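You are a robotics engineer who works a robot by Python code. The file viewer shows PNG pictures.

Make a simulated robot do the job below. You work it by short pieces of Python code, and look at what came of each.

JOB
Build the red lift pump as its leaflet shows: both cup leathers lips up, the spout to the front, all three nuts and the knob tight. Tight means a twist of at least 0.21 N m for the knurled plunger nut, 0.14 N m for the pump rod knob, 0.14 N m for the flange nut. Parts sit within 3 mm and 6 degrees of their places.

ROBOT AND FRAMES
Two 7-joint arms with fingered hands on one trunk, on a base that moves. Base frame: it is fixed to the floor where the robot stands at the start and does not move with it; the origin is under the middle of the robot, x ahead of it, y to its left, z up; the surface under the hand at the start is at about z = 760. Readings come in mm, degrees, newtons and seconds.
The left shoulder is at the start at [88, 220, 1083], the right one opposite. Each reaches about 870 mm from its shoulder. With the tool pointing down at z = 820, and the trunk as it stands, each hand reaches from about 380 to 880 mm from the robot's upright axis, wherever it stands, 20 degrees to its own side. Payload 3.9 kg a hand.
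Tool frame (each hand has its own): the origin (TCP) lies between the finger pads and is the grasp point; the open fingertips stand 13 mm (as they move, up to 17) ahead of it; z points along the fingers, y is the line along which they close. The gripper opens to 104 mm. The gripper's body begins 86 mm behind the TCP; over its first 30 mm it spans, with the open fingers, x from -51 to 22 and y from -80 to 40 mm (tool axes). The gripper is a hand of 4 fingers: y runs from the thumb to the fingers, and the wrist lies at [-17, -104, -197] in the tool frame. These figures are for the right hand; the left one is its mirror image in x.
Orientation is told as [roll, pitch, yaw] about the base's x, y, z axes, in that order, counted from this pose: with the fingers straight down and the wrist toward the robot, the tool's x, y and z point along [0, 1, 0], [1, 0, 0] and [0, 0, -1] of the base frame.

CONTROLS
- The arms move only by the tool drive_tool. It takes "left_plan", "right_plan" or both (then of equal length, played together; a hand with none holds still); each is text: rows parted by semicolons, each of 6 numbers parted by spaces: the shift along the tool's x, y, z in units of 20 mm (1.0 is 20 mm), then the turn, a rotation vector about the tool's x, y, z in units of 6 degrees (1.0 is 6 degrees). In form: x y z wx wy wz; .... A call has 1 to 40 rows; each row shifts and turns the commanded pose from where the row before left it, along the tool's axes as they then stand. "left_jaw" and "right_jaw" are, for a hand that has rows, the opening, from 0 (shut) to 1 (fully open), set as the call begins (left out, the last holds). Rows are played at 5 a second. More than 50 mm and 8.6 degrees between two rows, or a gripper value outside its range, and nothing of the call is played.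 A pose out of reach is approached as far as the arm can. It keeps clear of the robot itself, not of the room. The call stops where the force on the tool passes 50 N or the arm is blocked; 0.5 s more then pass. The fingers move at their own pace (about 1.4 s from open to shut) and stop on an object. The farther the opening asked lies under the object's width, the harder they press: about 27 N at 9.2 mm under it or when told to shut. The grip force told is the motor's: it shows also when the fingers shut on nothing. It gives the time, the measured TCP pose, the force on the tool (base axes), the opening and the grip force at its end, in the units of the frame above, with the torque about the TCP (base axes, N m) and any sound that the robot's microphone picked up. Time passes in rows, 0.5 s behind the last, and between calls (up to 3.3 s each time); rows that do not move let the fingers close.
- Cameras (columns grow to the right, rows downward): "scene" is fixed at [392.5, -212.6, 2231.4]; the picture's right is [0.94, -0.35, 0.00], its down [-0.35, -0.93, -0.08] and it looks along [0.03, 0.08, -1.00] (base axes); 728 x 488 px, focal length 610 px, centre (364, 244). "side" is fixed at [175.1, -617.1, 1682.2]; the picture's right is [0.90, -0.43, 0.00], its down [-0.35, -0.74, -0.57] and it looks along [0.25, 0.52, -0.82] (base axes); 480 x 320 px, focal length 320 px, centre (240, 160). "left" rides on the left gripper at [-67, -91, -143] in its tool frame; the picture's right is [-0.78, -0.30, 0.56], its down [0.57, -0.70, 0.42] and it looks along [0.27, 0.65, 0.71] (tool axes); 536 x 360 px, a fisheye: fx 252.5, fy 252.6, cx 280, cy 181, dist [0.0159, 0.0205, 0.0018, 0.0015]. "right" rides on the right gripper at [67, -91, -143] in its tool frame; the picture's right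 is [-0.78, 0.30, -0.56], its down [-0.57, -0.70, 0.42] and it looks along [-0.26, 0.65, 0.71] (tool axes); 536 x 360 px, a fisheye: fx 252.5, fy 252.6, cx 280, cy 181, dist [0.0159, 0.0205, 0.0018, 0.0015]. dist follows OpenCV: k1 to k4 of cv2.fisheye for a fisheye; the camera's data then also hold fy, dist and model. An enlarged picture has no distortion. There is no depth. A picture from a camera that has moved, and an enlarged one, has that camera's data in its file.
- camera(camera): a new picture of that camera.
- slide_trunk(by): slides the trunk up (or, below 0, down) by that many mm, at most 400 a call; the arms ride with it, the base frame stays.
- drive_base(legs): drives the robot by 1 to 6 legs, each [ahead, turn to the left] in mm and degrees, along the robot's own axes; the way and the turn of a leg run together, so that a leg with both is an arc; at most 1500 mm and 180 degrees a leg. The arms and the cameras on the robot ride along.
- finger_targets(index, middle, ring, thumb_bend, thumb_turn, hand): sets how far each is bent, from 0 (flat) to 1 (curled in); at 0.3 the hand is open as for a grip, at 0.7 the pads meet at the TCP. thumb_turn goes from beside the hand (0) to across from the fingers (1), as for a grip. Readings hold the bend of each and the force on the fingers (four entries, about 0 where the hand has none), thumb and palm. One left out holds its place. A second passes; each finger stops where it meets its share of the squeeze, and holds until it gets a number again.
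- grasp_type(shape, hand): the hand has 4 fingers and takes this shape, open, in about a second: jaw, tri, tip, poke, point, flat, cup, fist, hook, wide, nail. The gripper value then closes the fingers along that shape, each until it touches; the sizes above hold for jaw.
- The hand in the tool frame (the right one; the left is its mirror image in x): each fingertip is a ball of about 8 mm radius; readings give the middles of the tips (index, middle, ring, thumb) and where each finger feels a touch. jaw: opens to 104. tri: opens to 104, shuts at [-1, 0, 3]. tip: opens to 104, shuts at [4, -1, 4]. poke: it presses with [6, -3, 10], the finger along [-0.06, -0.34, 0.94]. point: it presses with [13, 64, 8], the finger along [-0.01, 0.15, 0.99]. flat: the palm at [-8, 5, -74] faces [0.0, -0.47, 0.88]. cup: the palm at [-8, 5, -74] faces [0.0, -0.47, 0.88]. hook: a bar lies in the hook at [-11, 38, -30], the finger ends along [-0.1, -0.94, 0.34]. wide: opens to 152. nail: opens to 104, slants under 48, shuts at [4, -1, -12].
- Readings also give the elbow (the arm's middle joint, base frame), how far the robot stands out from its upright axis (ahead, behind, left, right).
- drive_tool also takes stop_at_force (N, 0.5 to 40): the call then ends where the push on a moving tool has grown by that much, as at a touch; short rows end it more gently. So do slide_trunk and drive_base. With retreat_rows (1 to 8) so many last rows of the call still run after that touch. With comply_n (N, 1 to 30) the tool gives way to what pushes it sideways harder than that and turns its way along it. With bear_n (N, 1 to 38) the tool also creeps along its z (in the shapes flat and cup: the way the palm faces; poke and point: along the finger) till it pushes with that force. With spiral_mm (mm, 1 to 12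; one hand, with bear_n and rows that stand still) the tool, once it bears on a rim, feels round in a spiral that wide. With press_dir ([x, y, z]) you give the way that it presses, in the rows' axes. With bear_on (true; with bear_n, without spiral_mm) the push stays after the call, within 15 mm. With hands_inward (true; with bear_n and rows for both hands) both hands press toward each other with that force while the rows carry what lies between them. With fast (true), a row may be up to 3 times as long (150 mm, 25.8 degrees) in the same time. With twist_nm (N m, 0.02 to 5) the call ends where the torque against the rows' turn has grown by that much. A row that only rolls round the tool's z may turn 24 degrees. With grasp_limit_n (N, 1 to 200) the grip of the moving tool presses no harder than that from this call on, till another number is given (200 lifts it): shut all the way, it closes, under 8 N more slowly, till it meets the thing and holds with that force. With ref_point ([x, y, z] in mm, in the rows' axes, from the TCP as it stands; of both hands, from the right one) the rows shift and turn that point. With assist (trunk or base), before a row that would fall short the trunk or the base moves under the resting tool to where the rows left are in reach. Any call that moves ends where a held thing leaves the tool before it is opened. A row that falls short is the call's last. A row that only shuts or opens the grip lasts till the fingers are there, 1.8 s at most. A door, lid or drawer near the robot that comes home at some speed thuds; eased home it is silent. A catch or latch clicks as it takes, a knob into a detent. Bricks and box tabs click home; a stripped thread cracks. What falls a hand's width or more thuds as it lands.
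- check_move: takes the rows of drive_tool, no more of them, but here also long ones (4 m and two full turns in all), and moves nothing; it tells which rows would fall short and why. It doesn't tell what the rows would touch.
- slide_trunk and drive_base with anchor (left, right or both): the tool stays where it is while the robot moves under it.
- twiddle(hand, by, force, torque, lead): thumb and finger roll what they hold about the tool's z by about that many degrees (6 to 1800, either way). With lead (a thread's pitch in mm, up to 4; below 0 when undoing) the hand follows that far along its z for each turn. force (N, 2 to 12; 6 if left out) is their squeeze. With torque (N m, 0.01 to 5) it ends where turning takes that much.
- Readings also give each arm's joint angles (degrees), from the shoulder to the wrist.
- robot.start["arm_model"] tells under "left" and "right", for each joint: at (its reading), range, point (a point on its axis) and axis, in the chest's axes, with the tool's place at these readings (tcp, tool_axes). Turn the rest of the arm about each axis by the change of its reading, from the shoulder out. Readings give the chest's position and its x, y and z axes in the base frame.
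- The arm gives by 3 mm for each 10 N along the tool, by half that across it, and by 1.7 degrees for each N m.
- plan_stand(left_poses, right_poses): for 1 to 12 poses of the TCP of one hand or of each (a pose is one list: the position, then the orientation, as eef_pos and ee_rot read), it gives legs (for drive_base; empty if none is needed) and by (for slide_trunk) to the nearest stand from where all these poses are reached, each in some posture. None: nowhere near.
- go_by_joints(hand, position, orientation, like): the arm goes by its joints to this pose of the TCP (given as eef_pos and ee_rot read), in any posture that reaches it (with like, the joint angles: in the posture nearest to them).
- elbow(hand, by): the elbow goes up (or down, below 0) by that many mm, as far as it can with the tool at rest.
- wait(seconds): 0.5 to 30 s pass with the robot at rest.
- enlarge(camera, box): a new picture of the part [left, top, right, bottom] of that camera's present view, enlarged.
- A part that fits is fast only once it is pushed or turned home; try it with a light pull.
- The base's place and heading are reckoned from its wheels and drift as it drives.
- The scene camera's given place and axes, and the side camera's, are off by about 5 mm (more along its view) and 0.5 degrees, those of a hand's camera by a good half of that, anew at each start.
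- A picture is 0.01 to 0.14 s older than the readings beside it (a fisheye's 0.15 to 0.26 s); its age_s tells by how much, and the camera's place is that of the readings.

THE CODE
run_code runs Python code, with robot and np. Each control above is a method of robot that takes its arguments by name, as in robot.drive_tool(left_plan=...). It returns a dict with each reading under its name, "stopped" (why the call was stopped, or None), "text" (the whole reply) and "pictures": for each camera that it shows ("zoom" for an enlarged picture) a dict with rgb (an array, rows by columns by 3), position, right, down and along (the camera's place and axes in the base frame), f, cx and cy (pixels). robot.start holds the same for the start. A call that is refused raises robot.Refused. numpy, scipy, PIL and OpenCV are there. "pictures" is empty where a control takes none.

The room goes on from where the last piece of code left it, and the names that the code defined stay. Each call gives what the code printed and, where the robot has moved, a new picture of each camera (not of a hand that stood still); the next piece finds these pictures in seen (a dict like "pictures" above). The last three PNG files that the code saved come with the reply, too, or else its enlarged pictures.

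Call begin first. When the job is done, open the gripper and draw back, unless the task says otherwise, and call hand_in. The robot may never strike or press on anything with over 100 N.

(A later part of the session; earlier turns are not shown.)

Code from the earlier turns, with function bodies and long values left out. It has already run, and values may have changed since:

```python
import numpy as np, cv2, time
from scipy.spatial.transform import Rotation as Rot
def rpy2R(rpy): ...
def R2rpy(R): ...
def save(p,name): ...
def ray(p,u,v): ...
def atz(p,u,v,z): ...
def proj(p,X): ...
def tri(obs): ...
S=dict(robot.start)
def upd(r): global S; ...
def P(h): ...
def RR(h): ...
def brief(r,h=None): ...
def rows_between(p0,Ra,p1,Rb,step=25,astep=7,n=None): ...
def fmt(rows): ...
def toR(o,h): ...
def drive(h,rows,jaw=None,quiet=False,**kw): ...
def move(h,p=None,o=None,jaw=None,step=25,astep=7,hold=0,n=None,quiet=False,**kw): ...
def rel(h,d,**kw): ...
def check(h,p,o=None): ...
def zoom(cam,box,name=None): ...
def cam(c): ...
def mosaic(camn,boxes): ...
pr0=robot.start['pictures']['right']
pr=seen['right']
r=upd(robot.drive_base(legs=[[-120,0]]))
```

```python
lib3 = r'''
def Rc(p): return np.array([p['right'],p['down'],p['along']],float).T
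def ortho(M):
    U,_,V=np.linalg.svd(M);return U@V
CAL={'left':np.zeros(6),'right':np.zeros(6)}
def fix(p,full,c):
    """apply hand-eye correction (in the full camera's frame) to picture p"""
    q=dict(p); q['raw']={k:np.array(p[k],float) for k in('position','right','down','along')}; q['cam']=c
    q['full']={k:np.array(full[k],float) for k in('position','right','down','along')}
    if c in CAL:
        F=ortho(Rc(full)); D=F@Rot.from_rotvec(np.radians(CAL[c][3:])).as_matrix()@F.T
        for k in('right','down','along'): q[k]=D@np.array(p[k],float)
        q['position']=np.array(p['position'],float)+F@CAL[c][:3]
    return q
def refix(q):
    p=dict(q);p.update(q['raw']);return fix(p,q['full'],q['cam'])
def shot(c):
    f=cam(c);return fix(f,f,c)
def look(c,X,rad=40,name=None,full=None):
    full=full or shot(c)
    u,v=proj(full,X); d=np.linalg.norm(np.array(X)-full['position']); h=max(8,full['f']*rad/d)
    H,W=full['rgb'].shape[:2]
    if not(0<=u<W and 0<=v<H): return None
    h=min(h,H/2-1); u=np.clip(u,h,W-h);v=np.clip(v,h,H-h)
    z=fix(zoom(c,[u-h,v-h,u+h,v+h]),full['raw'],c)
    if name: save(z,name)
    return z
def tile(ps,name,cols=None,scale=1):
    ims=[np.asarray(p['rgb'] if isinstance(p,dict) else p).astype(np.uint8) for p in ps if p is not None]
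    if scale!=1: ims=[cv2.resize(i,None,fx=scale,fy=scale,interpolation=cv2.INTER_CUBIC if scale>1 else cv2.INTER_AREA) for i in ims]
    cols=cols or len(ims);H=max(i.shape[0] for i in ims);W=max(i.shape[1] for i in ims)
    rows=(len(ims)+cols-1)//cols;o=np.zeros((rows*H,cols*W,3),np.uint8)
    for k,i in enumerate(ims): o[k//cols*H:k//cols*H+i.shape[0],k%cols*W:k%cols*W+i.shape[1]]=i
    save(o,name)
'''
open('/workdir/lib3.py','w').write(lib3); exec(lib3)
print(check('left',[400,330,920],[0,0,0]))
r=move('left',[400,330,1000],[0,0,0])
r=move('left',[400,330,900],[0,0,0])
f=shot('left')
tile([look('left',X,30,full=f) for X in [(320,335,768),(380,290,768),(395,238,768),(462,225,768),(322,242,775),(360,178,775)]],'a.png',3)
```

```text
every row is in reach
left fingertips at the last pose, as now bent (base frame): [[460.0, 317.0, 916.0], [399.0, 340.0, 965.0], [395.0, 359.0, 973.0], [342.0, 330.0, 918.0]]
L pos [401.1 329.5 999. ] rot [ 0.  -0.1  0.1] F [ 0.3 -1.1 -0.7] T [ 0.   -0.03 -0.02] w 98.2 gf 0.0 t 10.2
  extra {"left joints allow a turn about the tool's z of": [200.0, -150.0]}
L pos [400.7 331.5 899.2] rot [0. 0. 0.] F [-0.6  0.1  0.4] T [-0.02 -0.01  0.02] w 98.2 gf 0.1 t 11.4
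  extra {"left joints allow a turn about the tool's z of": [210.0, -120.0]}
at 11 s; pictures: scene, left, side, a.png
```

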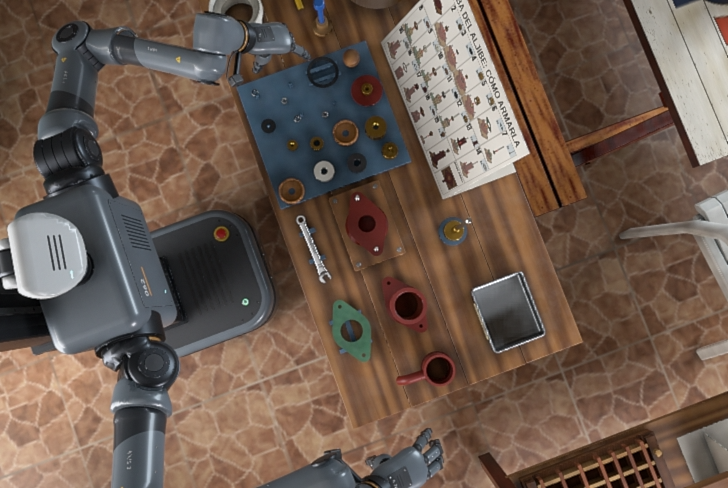

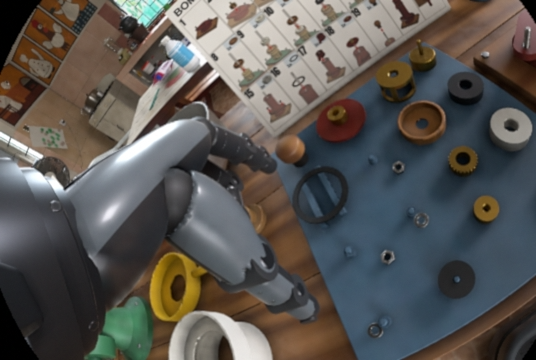

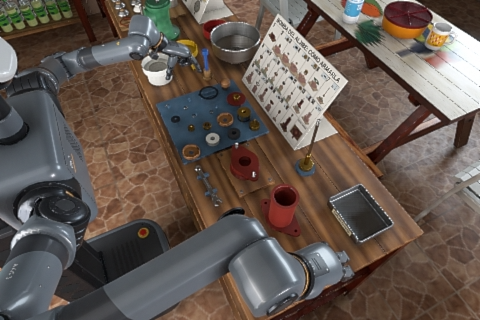

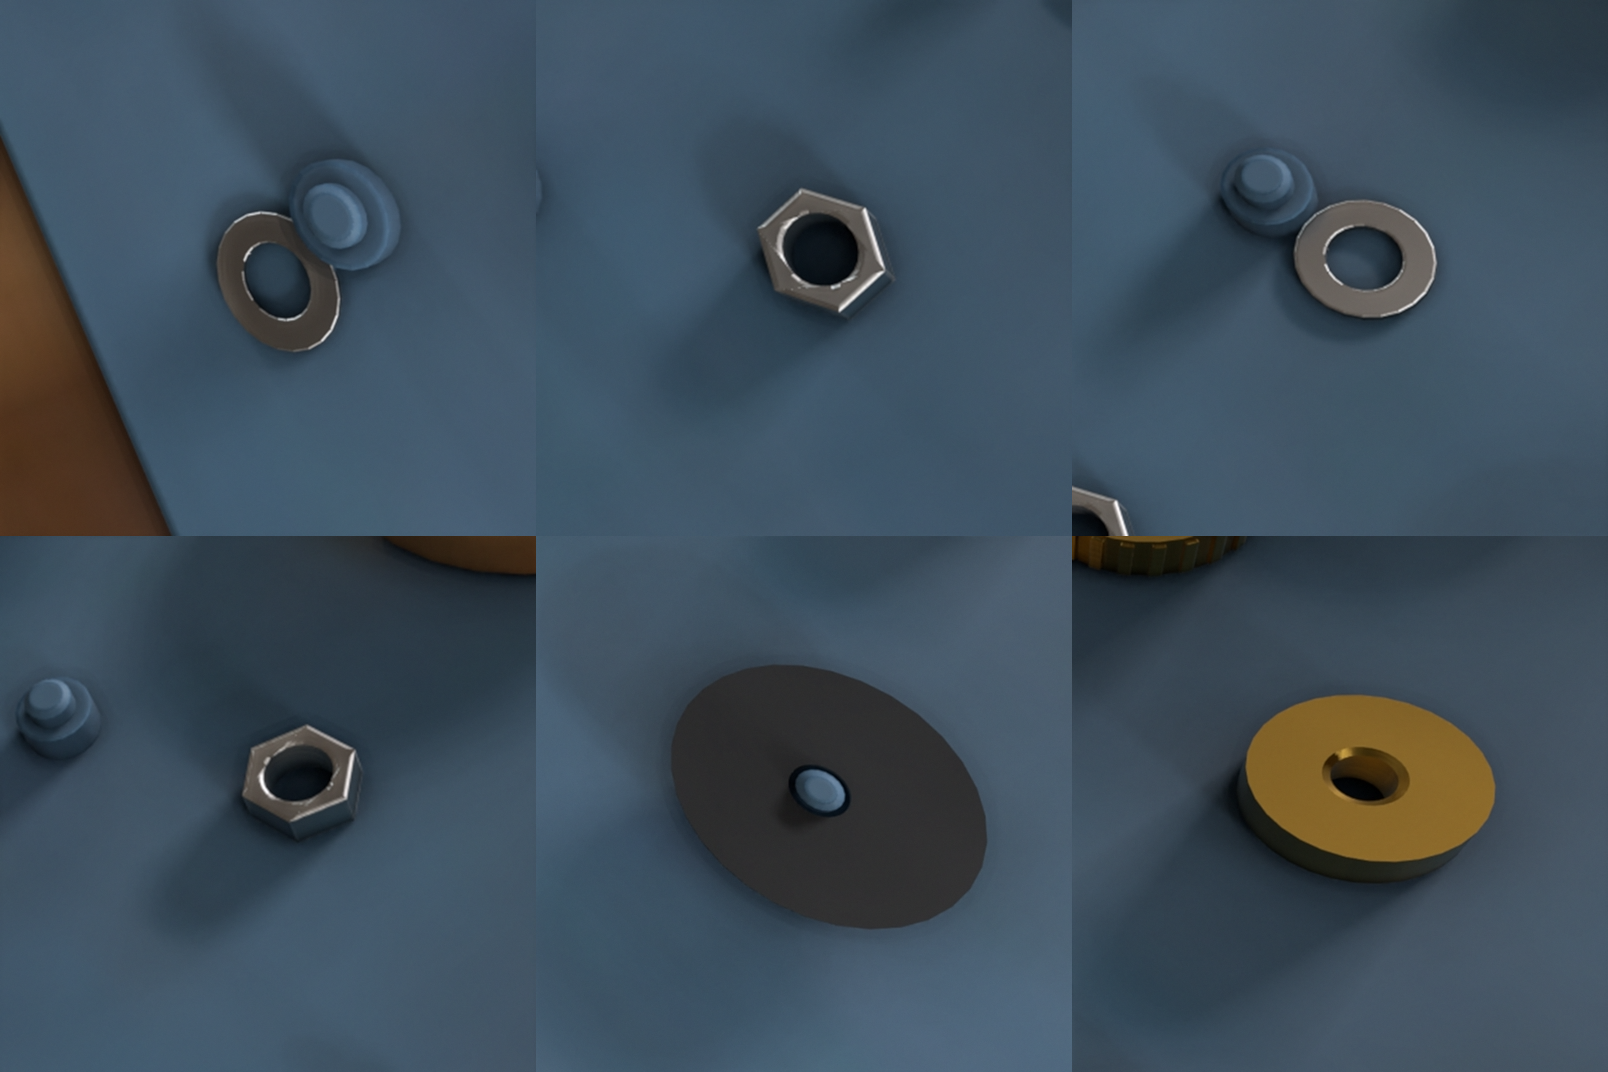

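```python
PARTS=dict(cup1=(322,74,775),white=(411,92,780),black=(493,83,775),seat=(577,80,780),cage=(564,143,795),cup2=(491,163,775),knurl=(417,159,775),weight=(360,178,775),disc=(321,242,775),lid=(577,240,780),knob=(566,321,800),ring=(490,323,775),w1=(320,333,768),n1=(379,290,768),w2=(394,238,768),n2=(462,224,768),base=(463,-67,800),stud1=(463,-10,815),stud2=(463,-125,815))
VIEWS=[]
def survey(h,names,tiles=True):
    t=time.time();f=shot(h);V=dict(hand=h,full=f,pos=P(h),R=RR(h),parts={},tiles=[],q=S[h+'_joint angles'])
    for n in names:
        X=np.array(PARTS[n],float);Xt=V['R'].T@(X-V['pos'])
        z=look(h,X,RAD.get(n,36),full=f)
        if z is not None: V['parts'][n]=z
    if tiles:
        for X in LEAF:
            z=look(h,X,70,full=f)
            if z is not None: V['tiles'].append(z)
    VIEWS.append(V);print(len(V['parts']),len(V['tiles']),'%.1fs'%(time.time()-t));return V
RAD=dict(lid=45,ring=45,base=45,w1=25,w2=25,n1=25,n2=25,stud1=25,stud2=25)
ps=cam('scene');psd=cam('side')
# leaflet corners
C=[tri([(ps,382,40),(psd,242,81)]),tri([(ps,443,198),(psd,297,146)]),tri([(ps,529,154),(psd,346,75)])]
print(C)
a,b,c=[x[0] for x in C]
LEAF=[a+(b-a)*s+(c-b)*t for s in (0.15,0.5,0.85) for t in (0.25,0.7)]
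V=survey('left',list(PARTS))
tile([V['parts'][n] for n in ['cup1','white','black','seat','cage','cup2','knurl','lid','knob','ring'] if n in V['parts']],'a.png',4,0.75)
```

```text
[(array([660.29, 375.3 , 720.49]), [0.49, 0.49]), (array([657.24, -68.2 , 769.86]), [6.85, 6.85]), (array([ 792.83,  -68.27, 1042.22]), [1.79, 1.79])]
16 3 26.3s
at 11 s; pictures: a.png
```

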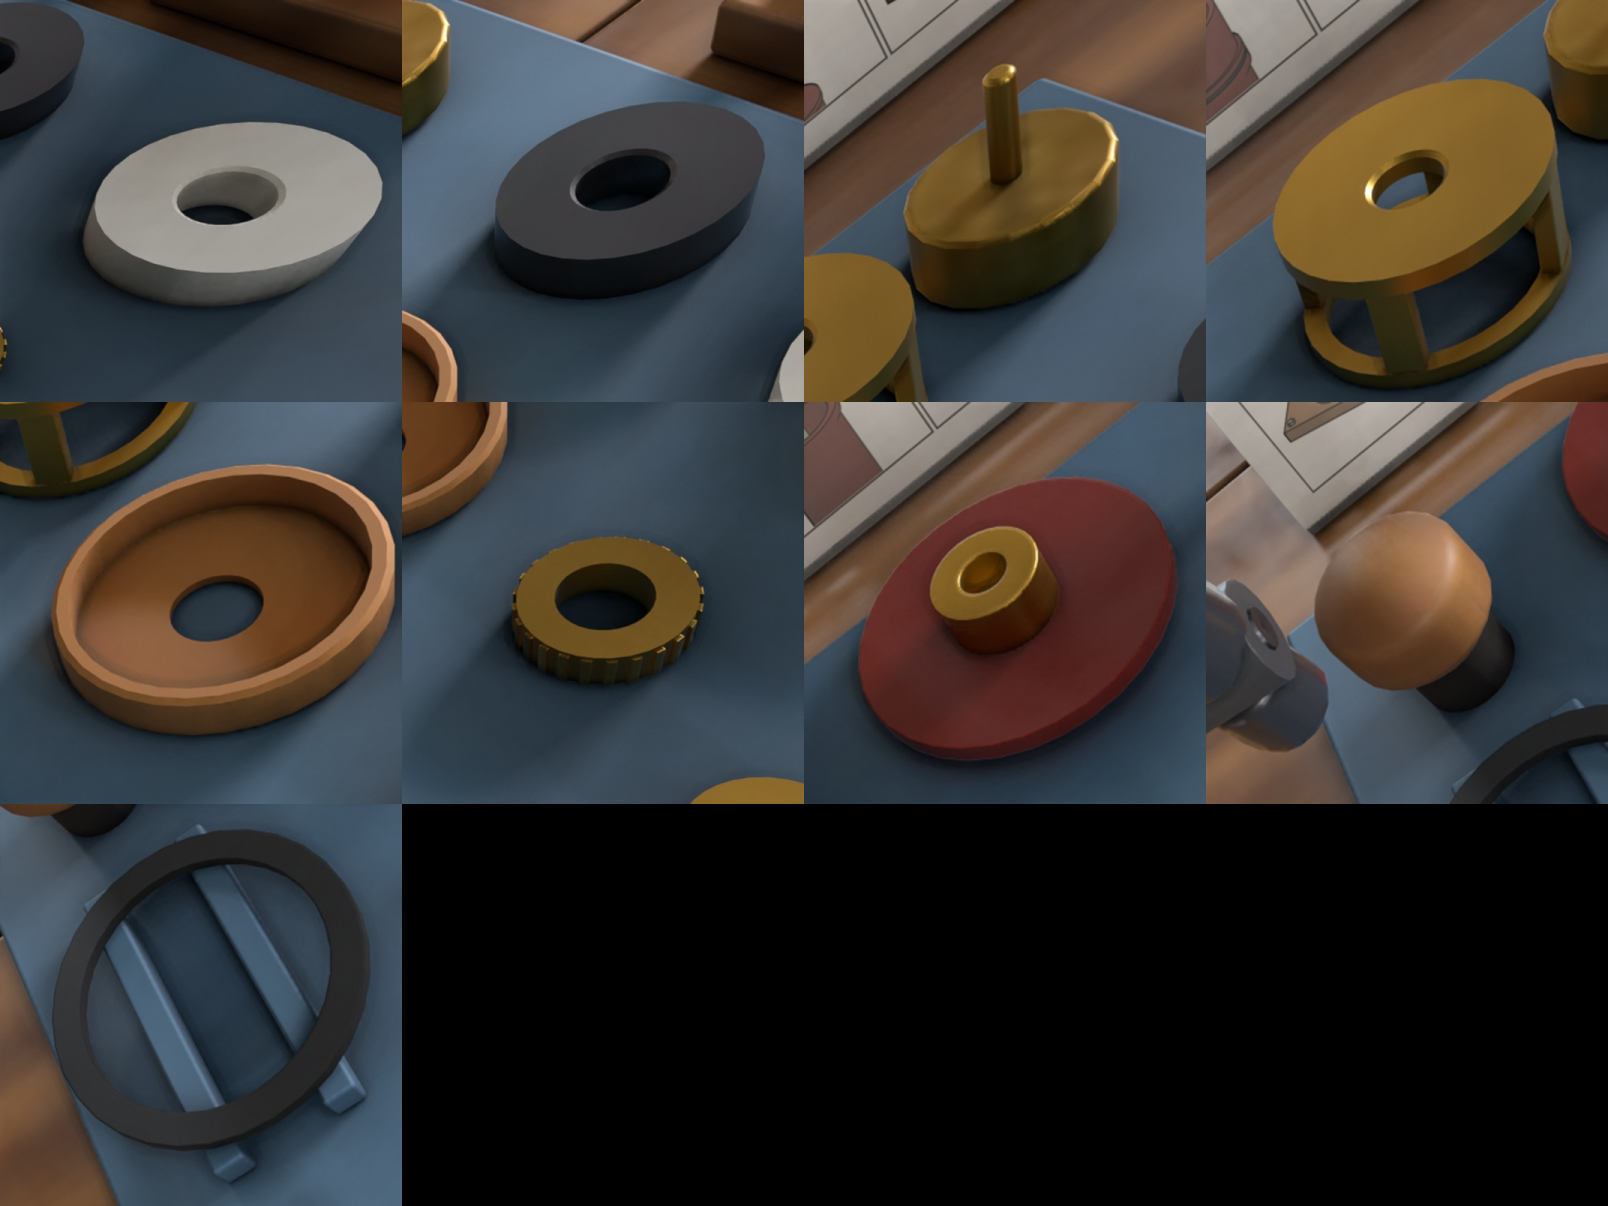

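```python
z=V['parts']['white'];print({k:z[k] for k in('along','f','cx','cy')},V['full']['along'])
LEAF=[np.array([657,y,765])+np.array([135,0,277])*t for y in (0,150,300) for t in (0.25,0.7)]
def visible(h,X):
    f=dict(shot_cache);u,v=proj(f,X)
    return True
poses=[([400,180,900],[0,0,0]),([470,230,930],[0,0,-45]),([380,170,930],[0,0,40]),([470,100,950],[0,0,-80]),([450,220,950],[22,0,0]),([450,200,950],[0,-25,0])]
for p,o in poses:
    c=check('left',p,o)
    if not c.startswith('every'): print(p,o,c[:200]);continue
    move('left',p,o,hold=2)
    survey('left',['cup1','white','black','seat','cage','cup2','weight','disc','lid','ring','w1','w2','base'])
tile([v['full'] for v in VIEWS[1:]],'a.png',3)
```

```text
{'along': array([ 0.65,  0.27, -0.71]), 'f': 1005.3, 'cx': -965.9, 'cy': 568.7} [ 0.65  0.27 -0.71]
L pos [399.4 178.7 902.1] rot [0.  0.  0.1] F [0.  0.2 0.8] T [-0.01 -0.01 -0.02] w 98.2 gf 0.1 t 13.4
  extra {'left_mean force': [0.02, 0.18, 0.37], 'right_mean force': [-0.49, 0.1, -0.4], "left joints allow a turn about the tool's z of": [230.0, -100.0]}
12 5 23.1s
L pos [469.9 229.  929.5] rot [ -0.2   0.2 -45.6] F [ 0.6  0.5 -0.1] T [-0.02  0.02 -0.04] w 98.2 gf 0.1 t 15.4
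  extra {'left_mean force': [-0.17, 0.1, 0.26], 'right_mean force': [-0.32, 0.08, 0.26], "left joints allow a turn about the tool's z of": [160.0, -170.0]}
12 6 21.7s
L pos [381.4 169.3 928.7] rot [-0.1 -0.1 40.4] F [-0.1  0.4 -0.1] T [ 0.03 -0.01 -0.01] w 98.2 gf 0.0 t 18.9
  extra {'left_mean force': [-0.54, 0.15, -0.33], 'right_mean force': [0.12, 0.21, 0.28], "left joints allow a turn about the tool's z of": [280.0, -60.0]}
12 3 20.1s
L pos [468.2  99.7 949.6] rot [ -0.2   0.  -80.2] F [ 0.  -0.4  0.7] T [-0.01 -0.03  0.01] w 98.2 gf 0.0 t 23.1
  extra {'left_mean force': [-0.01, 0.26, -0.32], 'right_mean force': [0.39, 0.41, 0.06], "left joints allow a turn about the tool's z of": [90.0, -220.0]}
10 4 19.6s
L pos [449.6 221.1 951. ] rot [22.1 -0.4  0.2] F [-0.4  0.4 -0.2] T [ 0.03  0.01 -0.01] w 98.2 gf 0.0 t 25.9
  extra {'left_mean force': [-0.02, 0.5, 0.14], 'right_mean force': [-0.05, 0.14, -0.47], "left joints allow a turn about the tool's z of": [220.0, -130.0]}
10 4 18.6s
L pos [451.8 198.7 949.9] rot [  0.  -24.9  -0.2] F [0.1 0.3 0.4] T [ 0.01 -0.02 -0.01] w 98.2 gf 0.0 t 27.5
  extra {'left_mean force': [-0.37, -0.41, 0.48], 'right_mean force': [0.13, -0.23, 0.12], "left joints allow a turn about the tool's z of": [50.0, -90.0]}
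7 6 18.4s
at 28 s; pictures: scene, left, side, a.png
```

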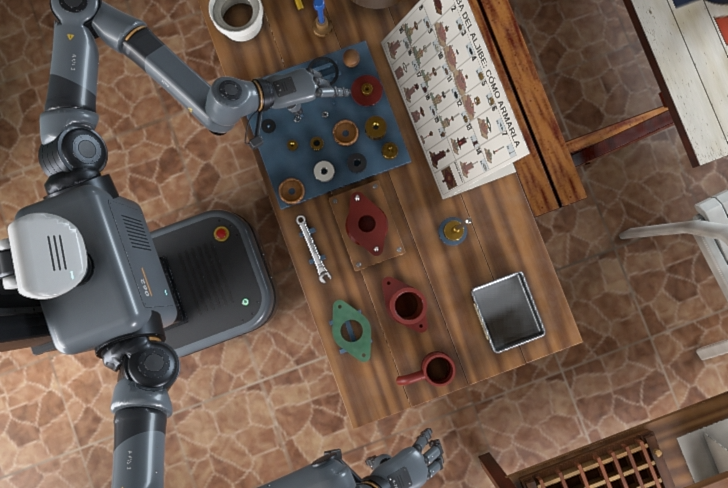

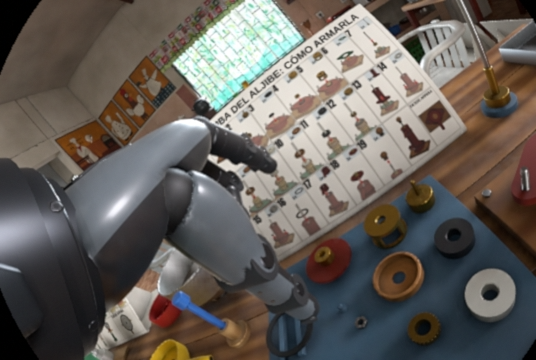

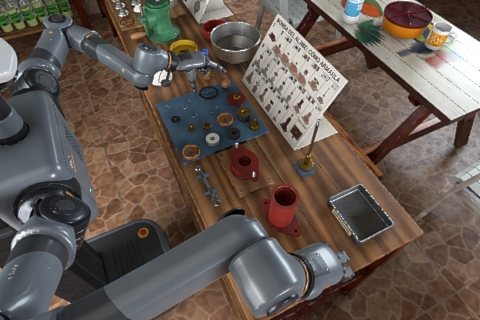

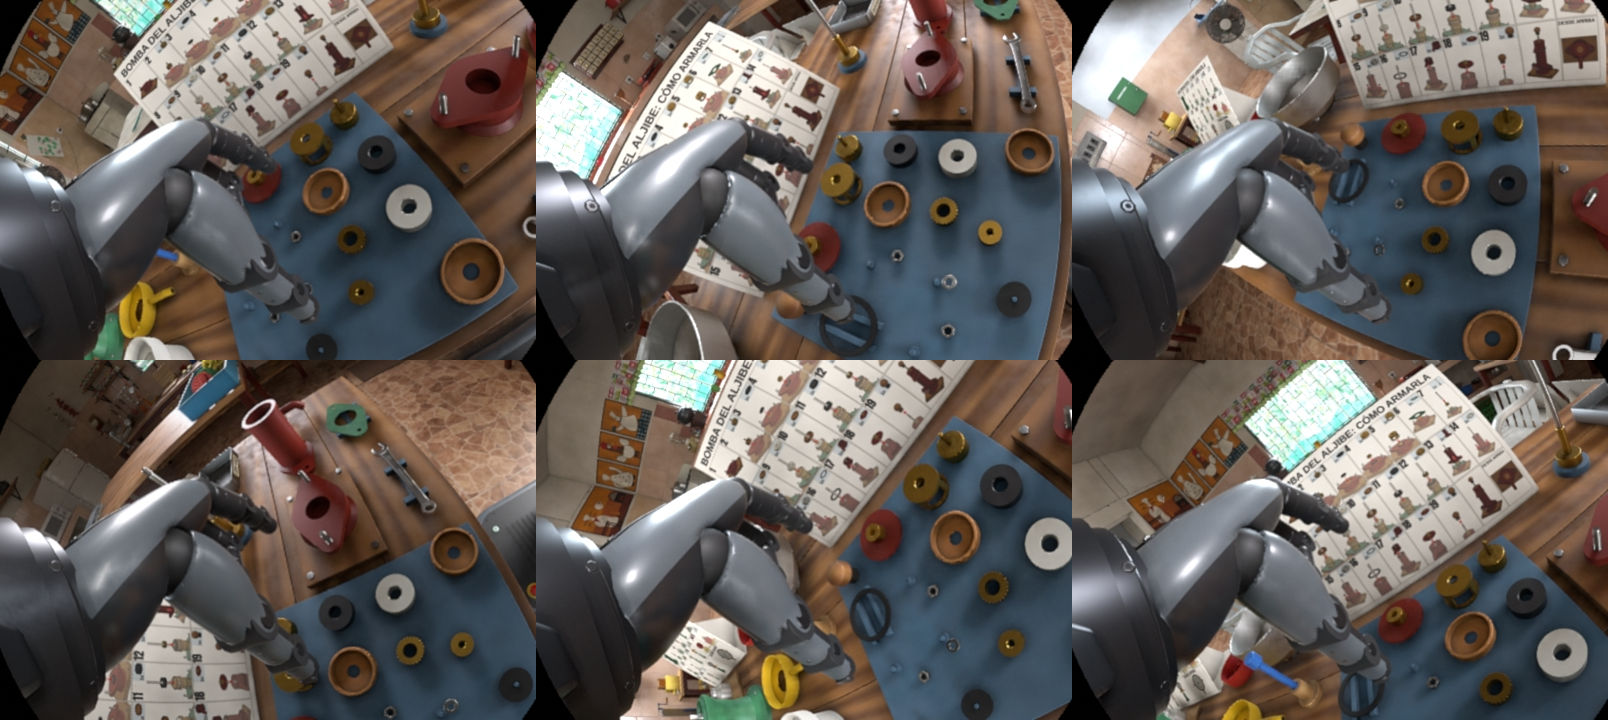

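```python
lib4 = r'''
from scipy import ndimage as ndi
from scipy.optimize import least_squares
def samp(p,X):
    sh=X.shape[:-1];uv=proj(p,X.reshape(-1,3)).reshape(sh+(2,)).astype(np.float32)-PIXOFF
    im=np.asarray(p['rgb']).astype(np.float32)
    if uv.ndim==2: uv=uv[None]
    o=cv2.remap(im,uv[...,0],uv[...,1],cv2.INTER_LINEAR,borderMode=cv2.BORDER_CONSTANT,borderValue=(np.nan,)*3)
    return o.reshape(sh+(3,))
PIXOFF=0.5
def plane(p,c,half,N=400,e1=(0,-1,0),e2=(-1,0,0),grid=5,gain=1,circles=()):
    """picture warped to the plane through c; image right=e1, down=e2"""
    s=(np.arange(N)+.5)/N*2*half-half;A,B=np.meshgrid(s,s);e1=np.array(e1,float);e2=np.array(e2,float)
    X=np.array(c,float)+A[...,None]*e1+B[...,None]*e2
    im=np.nan_to_num(samp(p,X));im=(255*(np.clip(im,0,255)/255)**(1/gain)).astype(np.uint8).copy()
    k=N/2/half
    if grid:
        for g in np.arange(-(half//grid)*grid,half+1e-6,grid):
            i=int(round(N/2+g*k));L=14 if abs(g)%(2*grid)<1e-6 else 7
            cv2.line(im,(i,0),(i,L),(255,255,0),1);cv2.line(im,(0,i),(L,i),(255,255,0),1)
        cv2.drawMarker(im,(N//2,N//2),(0,255,0),cv2.MARKER_CROSS,12,1)
    for r in circles: cv2.circle(im,(N*8,N*8),int(r*k*16),(0,255,0),1,cv2.LINE_AA,4)
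    return im
def basis(n):
    n=np.array(n,float);n/=np.linalg.norm(n);a=np.cross(n,[0,1,0] if abs(n[1])<.9 else [1,0,0]);a/=np.linalg.norm(a);return -a,-np.cross(n,a),n
def edges(p,c,r,w=1.0,n=(0,0,1),K=96,arc=None,sig=0.08,pol=0):
    """strongest radial edge near the circle; returns pixel coordinates, strength, angle"""
    a,b,n=basis(n);th=np.arange(K)/K*2*np.pi
    if arc is not None: th=np.radians(np.linspace(arc[0],arc[1],K))
    ds=0.04;s=np.arange(-w-4*sig,w+4*sig+1e-6,ds)
    D=np.cos(th)[:,None]*a+np.sin(th)[:,None]*b
    X=np.array(c,float)+(r+s)[None,:,None]*D[:,None,:]
    I=np.sqrt(np.maximum(samp(p,X),0));G=ndi.gaussian_filter1d(I,sig/ds,axis=1,order=1,mode='nearest')
    g=np.linalg.norm(G,axis=2)/ds
    if pol: g=g*(np.sign(G.sum(2))==pol)
    ok=~np.isnan(g).any(1);g=np.nan_to_num(g);m=int(4*sig/ds);g[:,:m]=0;g[:,len(s)-m:]=0
    i=g.argmax(1);st=g[np.arange(K),i];ok&=(i>m)&(i<len(s)-m-1)
    E=np.array(c,float)+(r+s[i])[:,None]*D
    if ok.sum()<2: return np.zeros((0,2)),st[ok],th[ok]
    return proj(p,E[ok]),st[ok],th[ok]
def rays(p,uv):
    assert p.get('dist') is None
    d=np.c_[(uv[:,0]-p['cx'])/p['f'],(uv[:,1]-p['cy'])/p.get('fy',p['f']),np.ones(len(uv))]@Rc(p).T
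    return np.array(p['position'],float),d/np.linalg.norm(d,axis=1)[:,None]
def cres(o,d,c,r,n=(0,0,1)):
    n=np.array(n,float);t=((c-o)@n)/(d@n);X=o+d*t[:,None]-c;return np.linalg.norm(X,axis=1)-r
def coarse(p,c,r,rng=5,n=(0,0,1)):
    a,b,n=basis(n);res=0.15;half=r+rng+1;N=int(2*half/res)|1;s=(np.arange(N)-N//2)*res;A,B=np.meshgrid(s,s)
    I=np.sqrt(np.maximum(samp(p,np.array(c,float)+A[...,None]*a+B[...,None]*b),0))
    gx=np.nan_to_num(ndi.gaussian_filter(I,(1.2,1.2,0),order=(0,1,0)));gy=np.nan_to_num(ndi.gaussian_filter(I,(1.2,1.2,0),order=(1,0,0)))
    m=int(rng/res);sc=np.zeros((2*m+1,2*m+1))
    for t in np.arange(64)/64*2*np.pi:
        x=N//2+int(round(r*np.cos(t)/res));y=N//2+int(round(r*np.sin(t)/res))
        sl=(slice(y-m,y+m+1),slice(x-m,x+m+1))
        sc+=np.sqrt(np.linalg.norm(gx[sl]*np.cos(t)+gy[sl]*np.sin(t),axis=2))
    y,x=np.unravel_index(sc.argmax(),sc.shape)
    return np.array(c,float)+(x-m)*res*a+(y-m)*res*b
def fit1(p,c,r,rng=0,freer=True,n=(0,0,1),ws=(1.0,0.5,0.35),arc=None,pol=0):
    """circle in the given plane from one picture"""
    c=np.array(c,float);a,b,n=basis(n)
    if rng: c=coarse(p,c,r,rng,n)
    for w in ws:
        uv,st,th=edges(p,c,r,w,n,arc=arc,pol=pol)
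        if len(uv)<8: return None
        o,d=rays(p,uv);wt=np.sqrt(np.minimum(st/np.median(st),1.2))
        f=lambda x:wt*cres(o,d,c+x[0]*a+x[1]*b,r+(x[2] if freer else 0),n)
        s=least_squares(f,np.zeros(3),loss='cauchy',f_scale=0.1);c=c+s.x[0]*a+s.x[1]*b;r=r+(s.x[2] if freer else 0)
    e=cres(o,d,c,r,n);inl=abs(e)<0.2
    return dict(c=c,r=r,uv=uv[inl],inl=inl.sum()/96,st=float(np.median(st)),p=p)
def fitN(fs,r=None,z=None):
    """level circle from the edge points of several single fits"""
    R=[rays(refix(f['p']),f['uv']) for f in fs];x0=np.r_[np.mean([f['c'] for f in fs],0),np.mean([f['r'] for f in fs])]
    def un(x): return np.r_[x[:2],x[2] if z is None else z],(x[3] if r is None else r)
    s=least_squares(lambda x:np.concatenate([cres(o,d,*un(x)) for o,d in R]),x0,loss='soft_l1',f_scale=0.2)
    c,rr=un(s.x);return c,rr,float(np.sqrt(np.mean(s.fun**2)))
def draw(p,circs,gain=1,pts=()):
    im=(255*(np.asarray(p['rgb'])/255.)**(1/gain)).astype(np.uint8).copy();th=np.linspace(0,2*np.pi,73)
    for cc in circs:
        c,r=cc[0],cc[1];a,b,n=basis(cc[2] if len(cc)>2 else (0,0,1))
        uv=proj(p,np.array(c,float)+r*(np.cos(th)[:,None]*a+np.sin(th)[:,None]*b))-PIXOFF
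        for q in uv: cv2.circle(im,(int(q[0]*16),int(q[1]*16)),14,(0,255,0),-1,cv2.LINE_AA,4)
    for X in pts:
        q=proj(p,X)-PIXOFF;cv2.drawMarker(im,(int(round(q[0])),int(round(q[1]))),(255,0,255),cv2.MARKER_CROSS,12,1)
    return im
'''
open('/workdir/lib4.py','w').write(lib4); exec(lib4)
ims=[]
for n in ['white','weight','disc','cage','w2']:
    for i in (1,2,3,4):
        V=VIEWS[i]
        ims.append(plane(V['parts'][n],PARTS[n],30,300) if n in V['parts'] else np.zeros((300,300,3)))
tile(ims,'a.png',4)
```

```text
at 28 s; pictures: a.png
```

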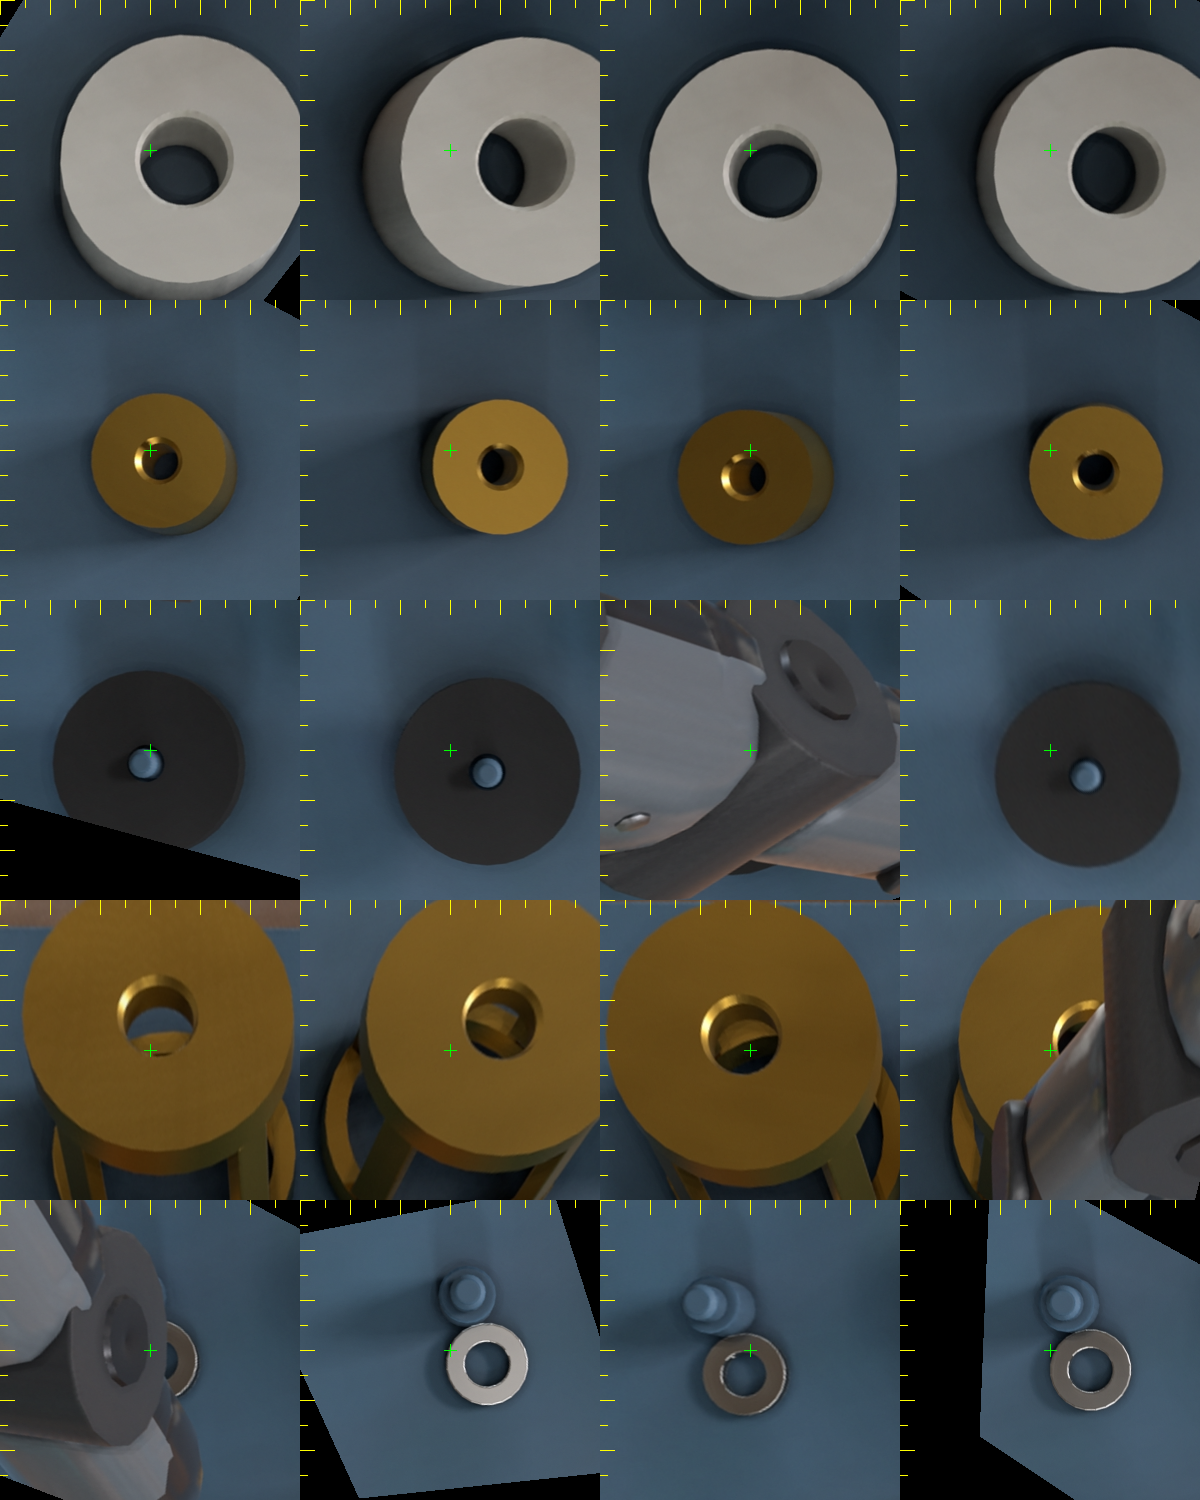

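```python
G={'white':[np.array([408,86,788.]),24.3],'weight':[np.array([357,174,783.]),13.2],'disc':[np.array([317,238,780.]),18.4],'cage':[np.array([566,140,803.]),26.8],'w2':[np.array([391,234,771.]),8.1],'w1':[np.array([317,329,771.]),8.1],'black':[np.array([490,79,784.]),23.5]}
def fitall(G,rng):
    F={}
    for n,(c,r) in G.items():
        fs=[]
        for i,V in enumerate(VIEWS):
            if n not in V['parts']: continue
            f=fit1(refix(V['parts'][n]),c,r,rng=rng)
            if f is None: continue
            f['i']=i
            if f['inl']>0.6 and abs(f['r']-r)<1.2: fs.append(f)
        F[n]=fs
    return F
for it in range(2):
    F=fitall(G,8 if it==0 else 6)
    for n,fs in F.items():
        if len(fs)>=2:
            c,r,e=fitN(fs);G[n]=[c,r];print(n,c,round(r,2),round(e,2),[(f['i'],round(f['inl'],2)) for f in fs])
        else: print(n,len(fs))
```

```text
white [405.54  85.45 789.18] 24.06 1.71 [(0, np.float64(0.98)), (1, np.float64(0.96)), (2, np.float64(0.98)), (3, np.float64(0.91)), (4, np.float64(0.99)), (5, np.float64(0.89)), (6, np.float64(0.98))]
weight [356.01 172.19 788.29] 12.94 1.62 [(0, np.float64(1.0)), (1, np.float64(0.98)), (2, np.float64(1.0)), (3, np.float64(1.0)), (4, np.float64(0.98)), (5, np.float64(0.98))]
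disc [318.44 235.4  786.94] 17.92 1.62 [(0, np.float64(0.98)), (2, np.float64(1.0)), (4, np.float64(0.77)), (5, np.float64(0.9))]
cage [558.71 140.   806.64] 25.94 1.68 [(0, np.float64(0.99)), (1, np.float64(0.95)), (2, np.float64(0.99)), (3, np.float64(0.99)), (4, np.float64(0.71)), (5, np.float64(0.97)), (6, np.float64(0.98))]
w2 [389.59 231.61 777.79] 8.07 1.6 [(0, np.float64(1.0)), (1, np.float64(0.74)), (2, np.float64(0.96)), (3, np.float64(0.97)), (4, np.float64(0.95)), (5, np.float64(0.96))]
w1 1
black [486.94  78.01 786.2 ] 24.1 2.11 [(0, np.float64(0.98)), (1, np.float64(1.0)), (2, np.float64(0.7)), (3, np.float64(0.98)), (4, np.float64(0.99)), (5, np.float64(0.74)), (6, np.float64(0.98))]
white [405.52  85.47 789.23] 24.06 1.71 [(0, np.float64(0.98)), (1, np.float64(0.96)), (2, np.float64(0.98)), (3, np.float64(0.92)), (4, np.float64(0.99)), (5, np.float64(0.89)), (6, np.float64(0.98))]
weight [356.01 172.18 788.3 ] 12.94 1.62 [(0, np.float64(1.0)), (1, np.float64(0.99)), (2, np.float64(1.0)), (3, np.float64(1.0)), (4, np.float64(0.99)), (5, np.float64(0.98))]
disc [318.43 235.4  786.93] 17.92 1.63 [(0, np.float64(0.99)), (2, np.float64(1.0)), (4, np.float64(0.79)), (5, np.float64(0.9))]
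cage [559.16 140.02 806.19] 25.96 1.64 [(0, np.float64(0.99)), (1, np.float64(0.96)), (2, np.float64(0.98)), (3, np.float64(0.98)), (4, np.float64(0.61)), (5, np.float64(0.97)), (6, np.float64(0.98))]
w2 [389.64 231.55 777.84] 8.07 1.62 [(0, np.float64(1.0)), (1, np.float64(0.69)), (2, np.float64(0.96)), (3, np.float64(0.97)), (4, np.float64(0.95)), (5, np.float64(0.96))]
w1 1
black [487.02  77.42 786.99] 23.99 1.69 [(0, np.float64(0.98)), (1, np.float64(1.0)), (2, np.float64(0.98)), (3, np.float64(0.98)), (4, np.float64(0.98)), (5, np.float64(0.99)), (6, np.float64(0.98))]
at 28 s; pictures: none, as the robot has not moved
```

```python
lib5=r'''
def obs_circle(f):
    """reduce a fit to rays in the full camera's frame"""
    p=f['p'];q=dict(p);q.update(p['raw']);o,d=rays(q,f['uv'][::3]);Fm=ortho(Rc(p['full']));return d@Fm
def BA(F,views,hands=('left',),sp=0.6,sa=0.08,PT=None,verbose=True):
    names=[n for n in F if len(F[n])>=2];vi=sorted({f['i'] for n in names for f in F[n]})
    O=[(k,vi.index(f['i']),obs_circle(f)) for k,n in enumerate(names) for f in F[n]]
    Fm=[ortho(Rc(views[i]['full']['raw'])) for i in vi];Po=[views[i]['full']['raw']['position'] for i in vi];H=[hands.index(views[i]['hand']) for i in vi]
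    c0=[np.r_[fitN(F[n])[0],fitN(F[n])[1]] for n in names]
    nh=6*len(hands);nv=6*len(vi)
    x0=np.r_[np.concatenate([CAL[h] for h in hands]),np.zeros(nv),np.concatenate(c0)]
    def poses(x):
        out=[]
        for j in range(len(vi)):
            h=x[6*H[j]:6*H[j]+6];e=x[nh+6*j:nh+6*j+6];E=Rot.from_rotvec(np.radians(e[3:])).as_matrix();t=views[vi[j]]['pos']
            out.append((t+e[:3]+E@(Po[j]+Fm[j]@h[:3]-t),E@Fm[j]@Rot.from_rotvec(np.radians(h[3:])).as_matrix()))
        return out
    def res(x):
        ps=poses(x);C=x[nh+nv:].reshape(-1,4)
        r=[cres(ps[j][0],d@ps[j][1].T,C[k,:3],C[k,3])/0.2 for k,j,d in O]
        r.append((x[nh:nh+nv].reshape(-1,6)/np.r_[[sp]*3,[sa]*3]).ravel());r.append((x[:nh].reshape(-1,6)/np.r_[[3]*3,[.4]*3]).ravel())
        return np.concatenate(r)
    s=least_squares(res,x0);x=s.x
    cov=np.linalg.inv(s.jac.T@s.jac);sd=np.sqrt(np.diag(cov))
    if verbose:
        for k,h in enumerate(hands): print(h,x[6*k:6*k+6],'+-',sd[6*k:6*k+6])
        for j,i in enumerate(vi): print(' view',i,views[i]['hand'],x[nh+6*j:nh+6*j+6])
        for k,n in enumerate(names): print(' ',n,x[nh+nv+4*k:nh+nv+4*k+4],'+-',sd[nh+nv+4*k:nh+nv+4*k+3])
        print('rms',0.2*np.sqrt(np.mean(s.fun[:-nh-nv]**2)))
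    return dict(cal={h:x[6*k:6*k+6].copy() for k,h in enumerate(hands)},C={n:x[nh+nv+4*k:nh+nv+4*k+4].copy() for k,n in enumerate(names)},E={i:x[nh+6*j:nh+6*j+6].copy() for j,i in enumerate(vi)})
'''
open('/workdir/lib5.py','w').write(lib5); exec(lib5)
B=BA(F,VIEWS)
```

```text
left [ 3.57  2.07  0.63 -0.11  0.17 -0.07] +- [0.77 0.65 0.89 0.09 0.08 0.1 ]
 view 0 left [ 0.12 -0.29  1.17 -0.01  0.08  0.05]
 view 1 left [ 0.05 -0.46  0.58  0.06 -0.05  0.11]
 view 2 left [ 0.46  0.16 -1.55  0.04  0.   -0.07]
 view 3 left [-0.25  0.1  -0.56  0.06 -0.06 -0.02]
 view 4 left [-0.28 -0.02  1.31  0.03 -0.03 -0.05]
 view 5 left [-0.16  0.5  -0.5  -0.14  0.   -0.02]
 view 6 left [ 0.07  0.01 -0.46  0.02 -0.   -0.  ]
  white [403.87  83.54 784.54  24.06] +- [0.43 0.46 1.38]
  weight [353.57 171.71 780.68  13.01] +- [0.45 0.44 1.38]
  disc [315.06 236.   780.4   18.08] +- [0.58 0.59 1.4 ]
  cage [557.77 138.29 801.52  26.02] +- [0.73 0.54 1.34]
  w2 [387.33 231.95 770.26   8.05] +- [0.45 0.54 1.41]
  black [485.51  75.54 782.46  24.01] +- [0.55 0.51 1.39]
rms 0.06654438866421594
at 28 s; pictures: none, as the robot has not moved
```

```python
CAL['left']=B['cal']['left']
for n,c in B['C'].items(): PARTS[n]=tuple(c[:3])
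PARTS.update(base=(458,-72,825),stud1=(458,-14,840),stud2=(458,-130,840),gasket=(342,-270,775),cyl=(478,-283,900),cylf=(478,-283,772),head=(498,-450,810),rod=(650,-158,790),rodtop=(650,-158,1000),cup1=(317,68,780),cup2=(485,159,780),seat=(570,73,785),lid=(570,238,785),ring=(484,320,780),knob=(560,318,800),w1=(312,330,770))
RAD.update(gasket=85,cyl=50,cylf=85,head=70,rod=45,rodtop=25,stud1=28,stud2=28,base=40)
def brief(r,h=None):
    hs=[h] if h else ['left','right']
    for h in hs:
        if h+'_eef_pos' in r:
            print(h[0].upper(),'pos',np.array(r[h+'_eef_pos']),'rot',np.array(r[h+'_ee_rot']),'F',np.array(r.get(h+'_mean force',r[h+'_contact_force'])),'T',np.array(r[h+'_torque']),'w',r[h+'_gripper_width'],'gf',r[h+'_finger_force'],'t',r.get('clock'))
    if r.get('stopped'): print('  STOPPED:',r['stopped'])
    known=set(robot.start.keys())
    ex={k:v for k,v in r.items() if k not in known and 'mean force' not in k and 'joints allow' not in k}
    if ex: print('  extra',ex)
    for l in r['text'].strip().split('\n'):
        k=l.split(':')[0]
        if k not in r and not l.startswith('at '): print('  >',l)
for p,o in [([420,40,930],[0,0,0]),([470,20,940],[0,0,-55])]:
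    move('left',p,o,hold=2)
    survey('left',['cup1','white','black','seat','cage','weight','base','stud1','stud2','rod','rodtop'],tiles=False)
move('left',[400,380,1000],[0,0,0])
for p,o in [([400,-430,980],[0,0,0]),([400,-200,980],[0,0,0]),([450,-250,1000],[0,0,45]),([380,-100,960],[0,0,-35])]:
    c=check('right',p,o)
    if not c.startswith('every'): print(p,o,c[:200]);continue
    move('right',p,o,hold=2)
    survey('right',['cup1','white','black','seat','cage','weight','base','stud1','stud2','rod','rodtop','gasket','cyl','cylf','head'],tiles=False)
tile([v['full'] for v in VIEWS[7:]],'a.png',3)
```

```text
L pos [418.8  41.9 930.2] rot [ 0.1  0.4 -0.1] F [ 0.04 -0.23 -0.28] T [ 0.01 -0.02 -0.02] w 98.2 gf 0.0 t 29.6
10 0 15.5s
L pos [471.2  18.7 940.2] rot [  0.   -0.4 -54.9] F [ 0.56 -0.36  0.14] T [ 0.02 -0.01  0.04] w 98.2 gf 0.1 t 31.6
10 0 12.9s
L pos [ 398.2  378.4 1000.6] rot [0.4 0.2 0. ] F [ 0.3 -1.  -0.6] T [ 0.01 -0.02 -0.01] w 98.2 gf 0.0 t 35.2
R pos [ 399.9 -429.9  982.2] rot [ 0.   0.  -0.1] F [ 0.2   0.2  -0.15] T [ 0.    0.03 -0.02] w 103.8 gf 0.0 t 37.0
11 0 15.3s
R pos [ 398.4 -199.3  977.9] rot [ 0.   0.  -0.1] F [-0.05  0.01  0.18] T [-0.01 -0.02 -0.01] w 103.8 gf 0.1 t 39.6
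14 0 16.8s
R pos [ 448.8 -248.5 1000. ] rot [ 0.1  0.  45.5] F [ 0.13 -0.09 -0.12] T [ 0.   -0.03 -0.02] w 103.8 gf 0.2 t 41.6
14 0 15.7s
R pos [ 383.9 -102.   962.2] rot [  0.   -0.4 -35.1] F [ 0.03 -0.39 -0.1 ] T [-0.02  0.03  0.02] w 103.8 gf 0.0 t 44.7
14 0 16.9s
at 45 s; pictures: scene, right, left, side, a.png
```

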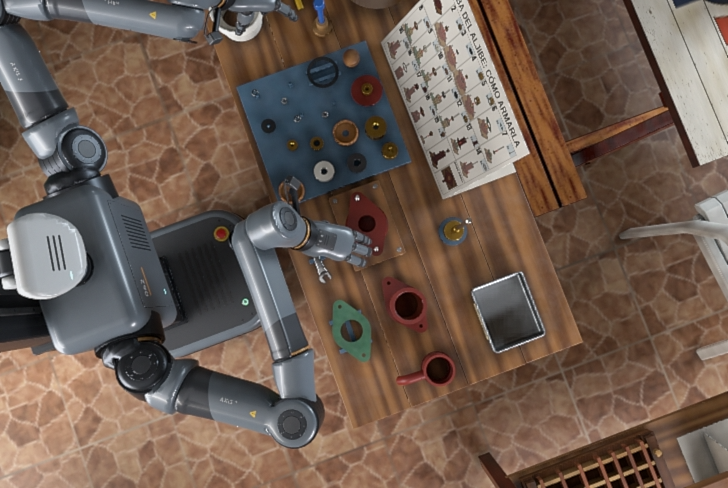

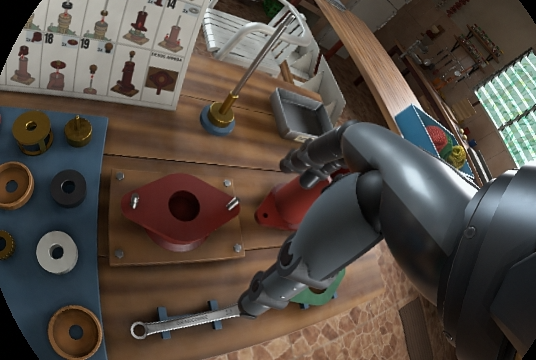

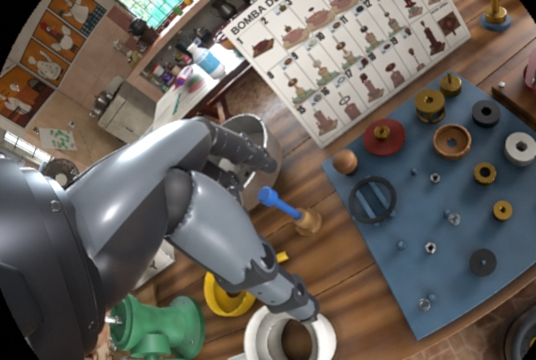

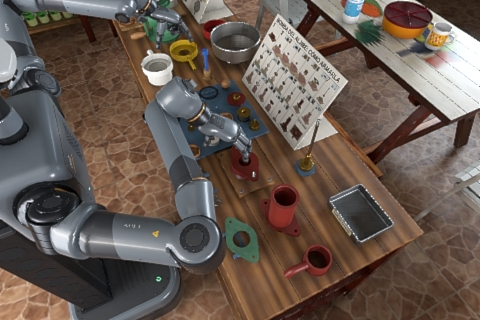

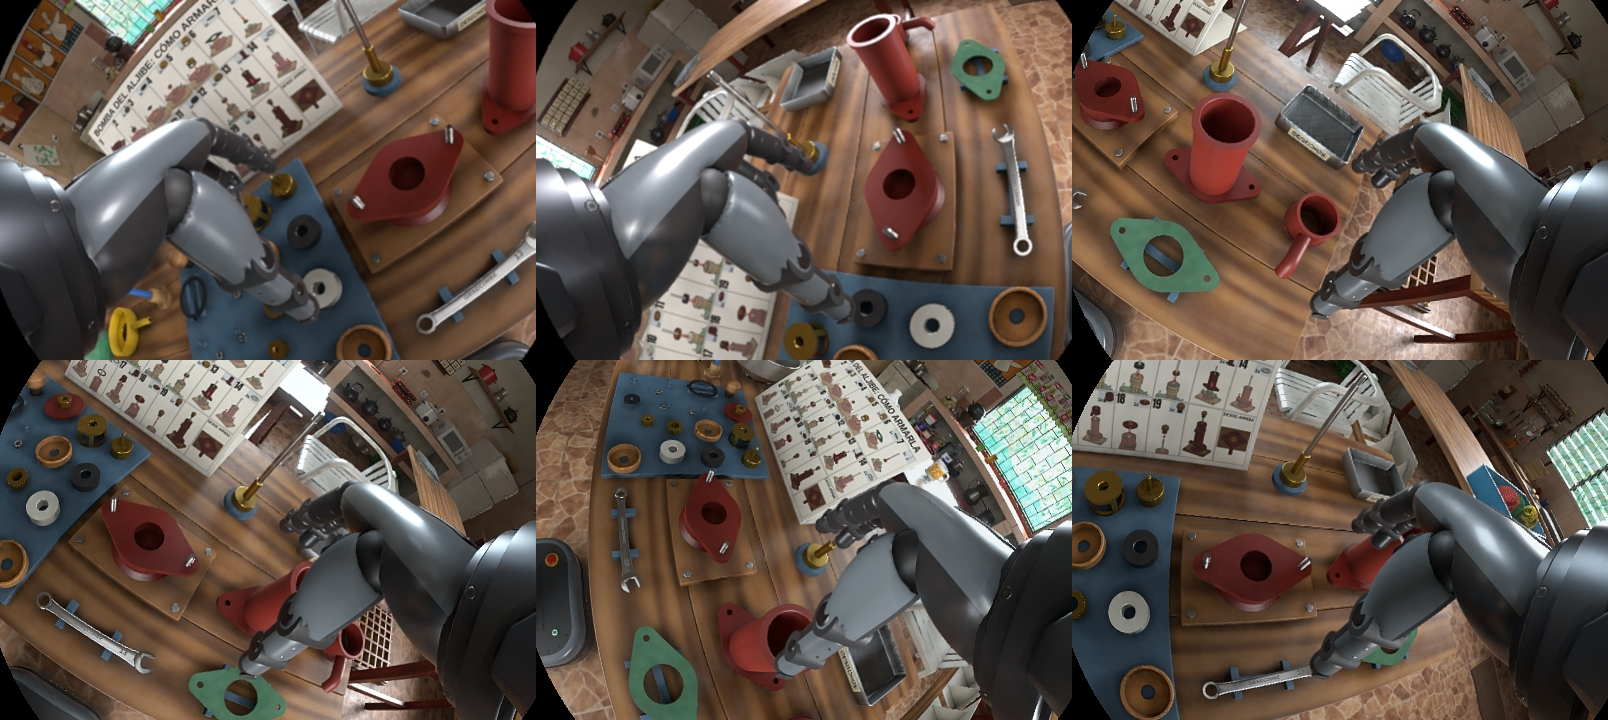

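```python
def g(i,n,gain=1.4):
    p=VIEWS[i]['parts'].get(n)
    return draw(p,[],gain) if p is not None else np.zeros((536,536,3))
tile([g(7,'base'),g(12,'base'),g(10,'base'),g(7,'stud1'),g(7,'stud2'),g(12,'stud1'),g(12,'stud2'),g(8,'stud1')],'a.png',4,0.75)
tile([g(7,'rod'),g(12,'rod'),g(12,'rodtop'),g(9,'cyl'),g(9,'cylf'),g(9,'gasket'),g(9,'head'),g(8,'cylf')],'b.png',4,0.75)
```

```text
at 45 s; pictures: a.png, b.png
```

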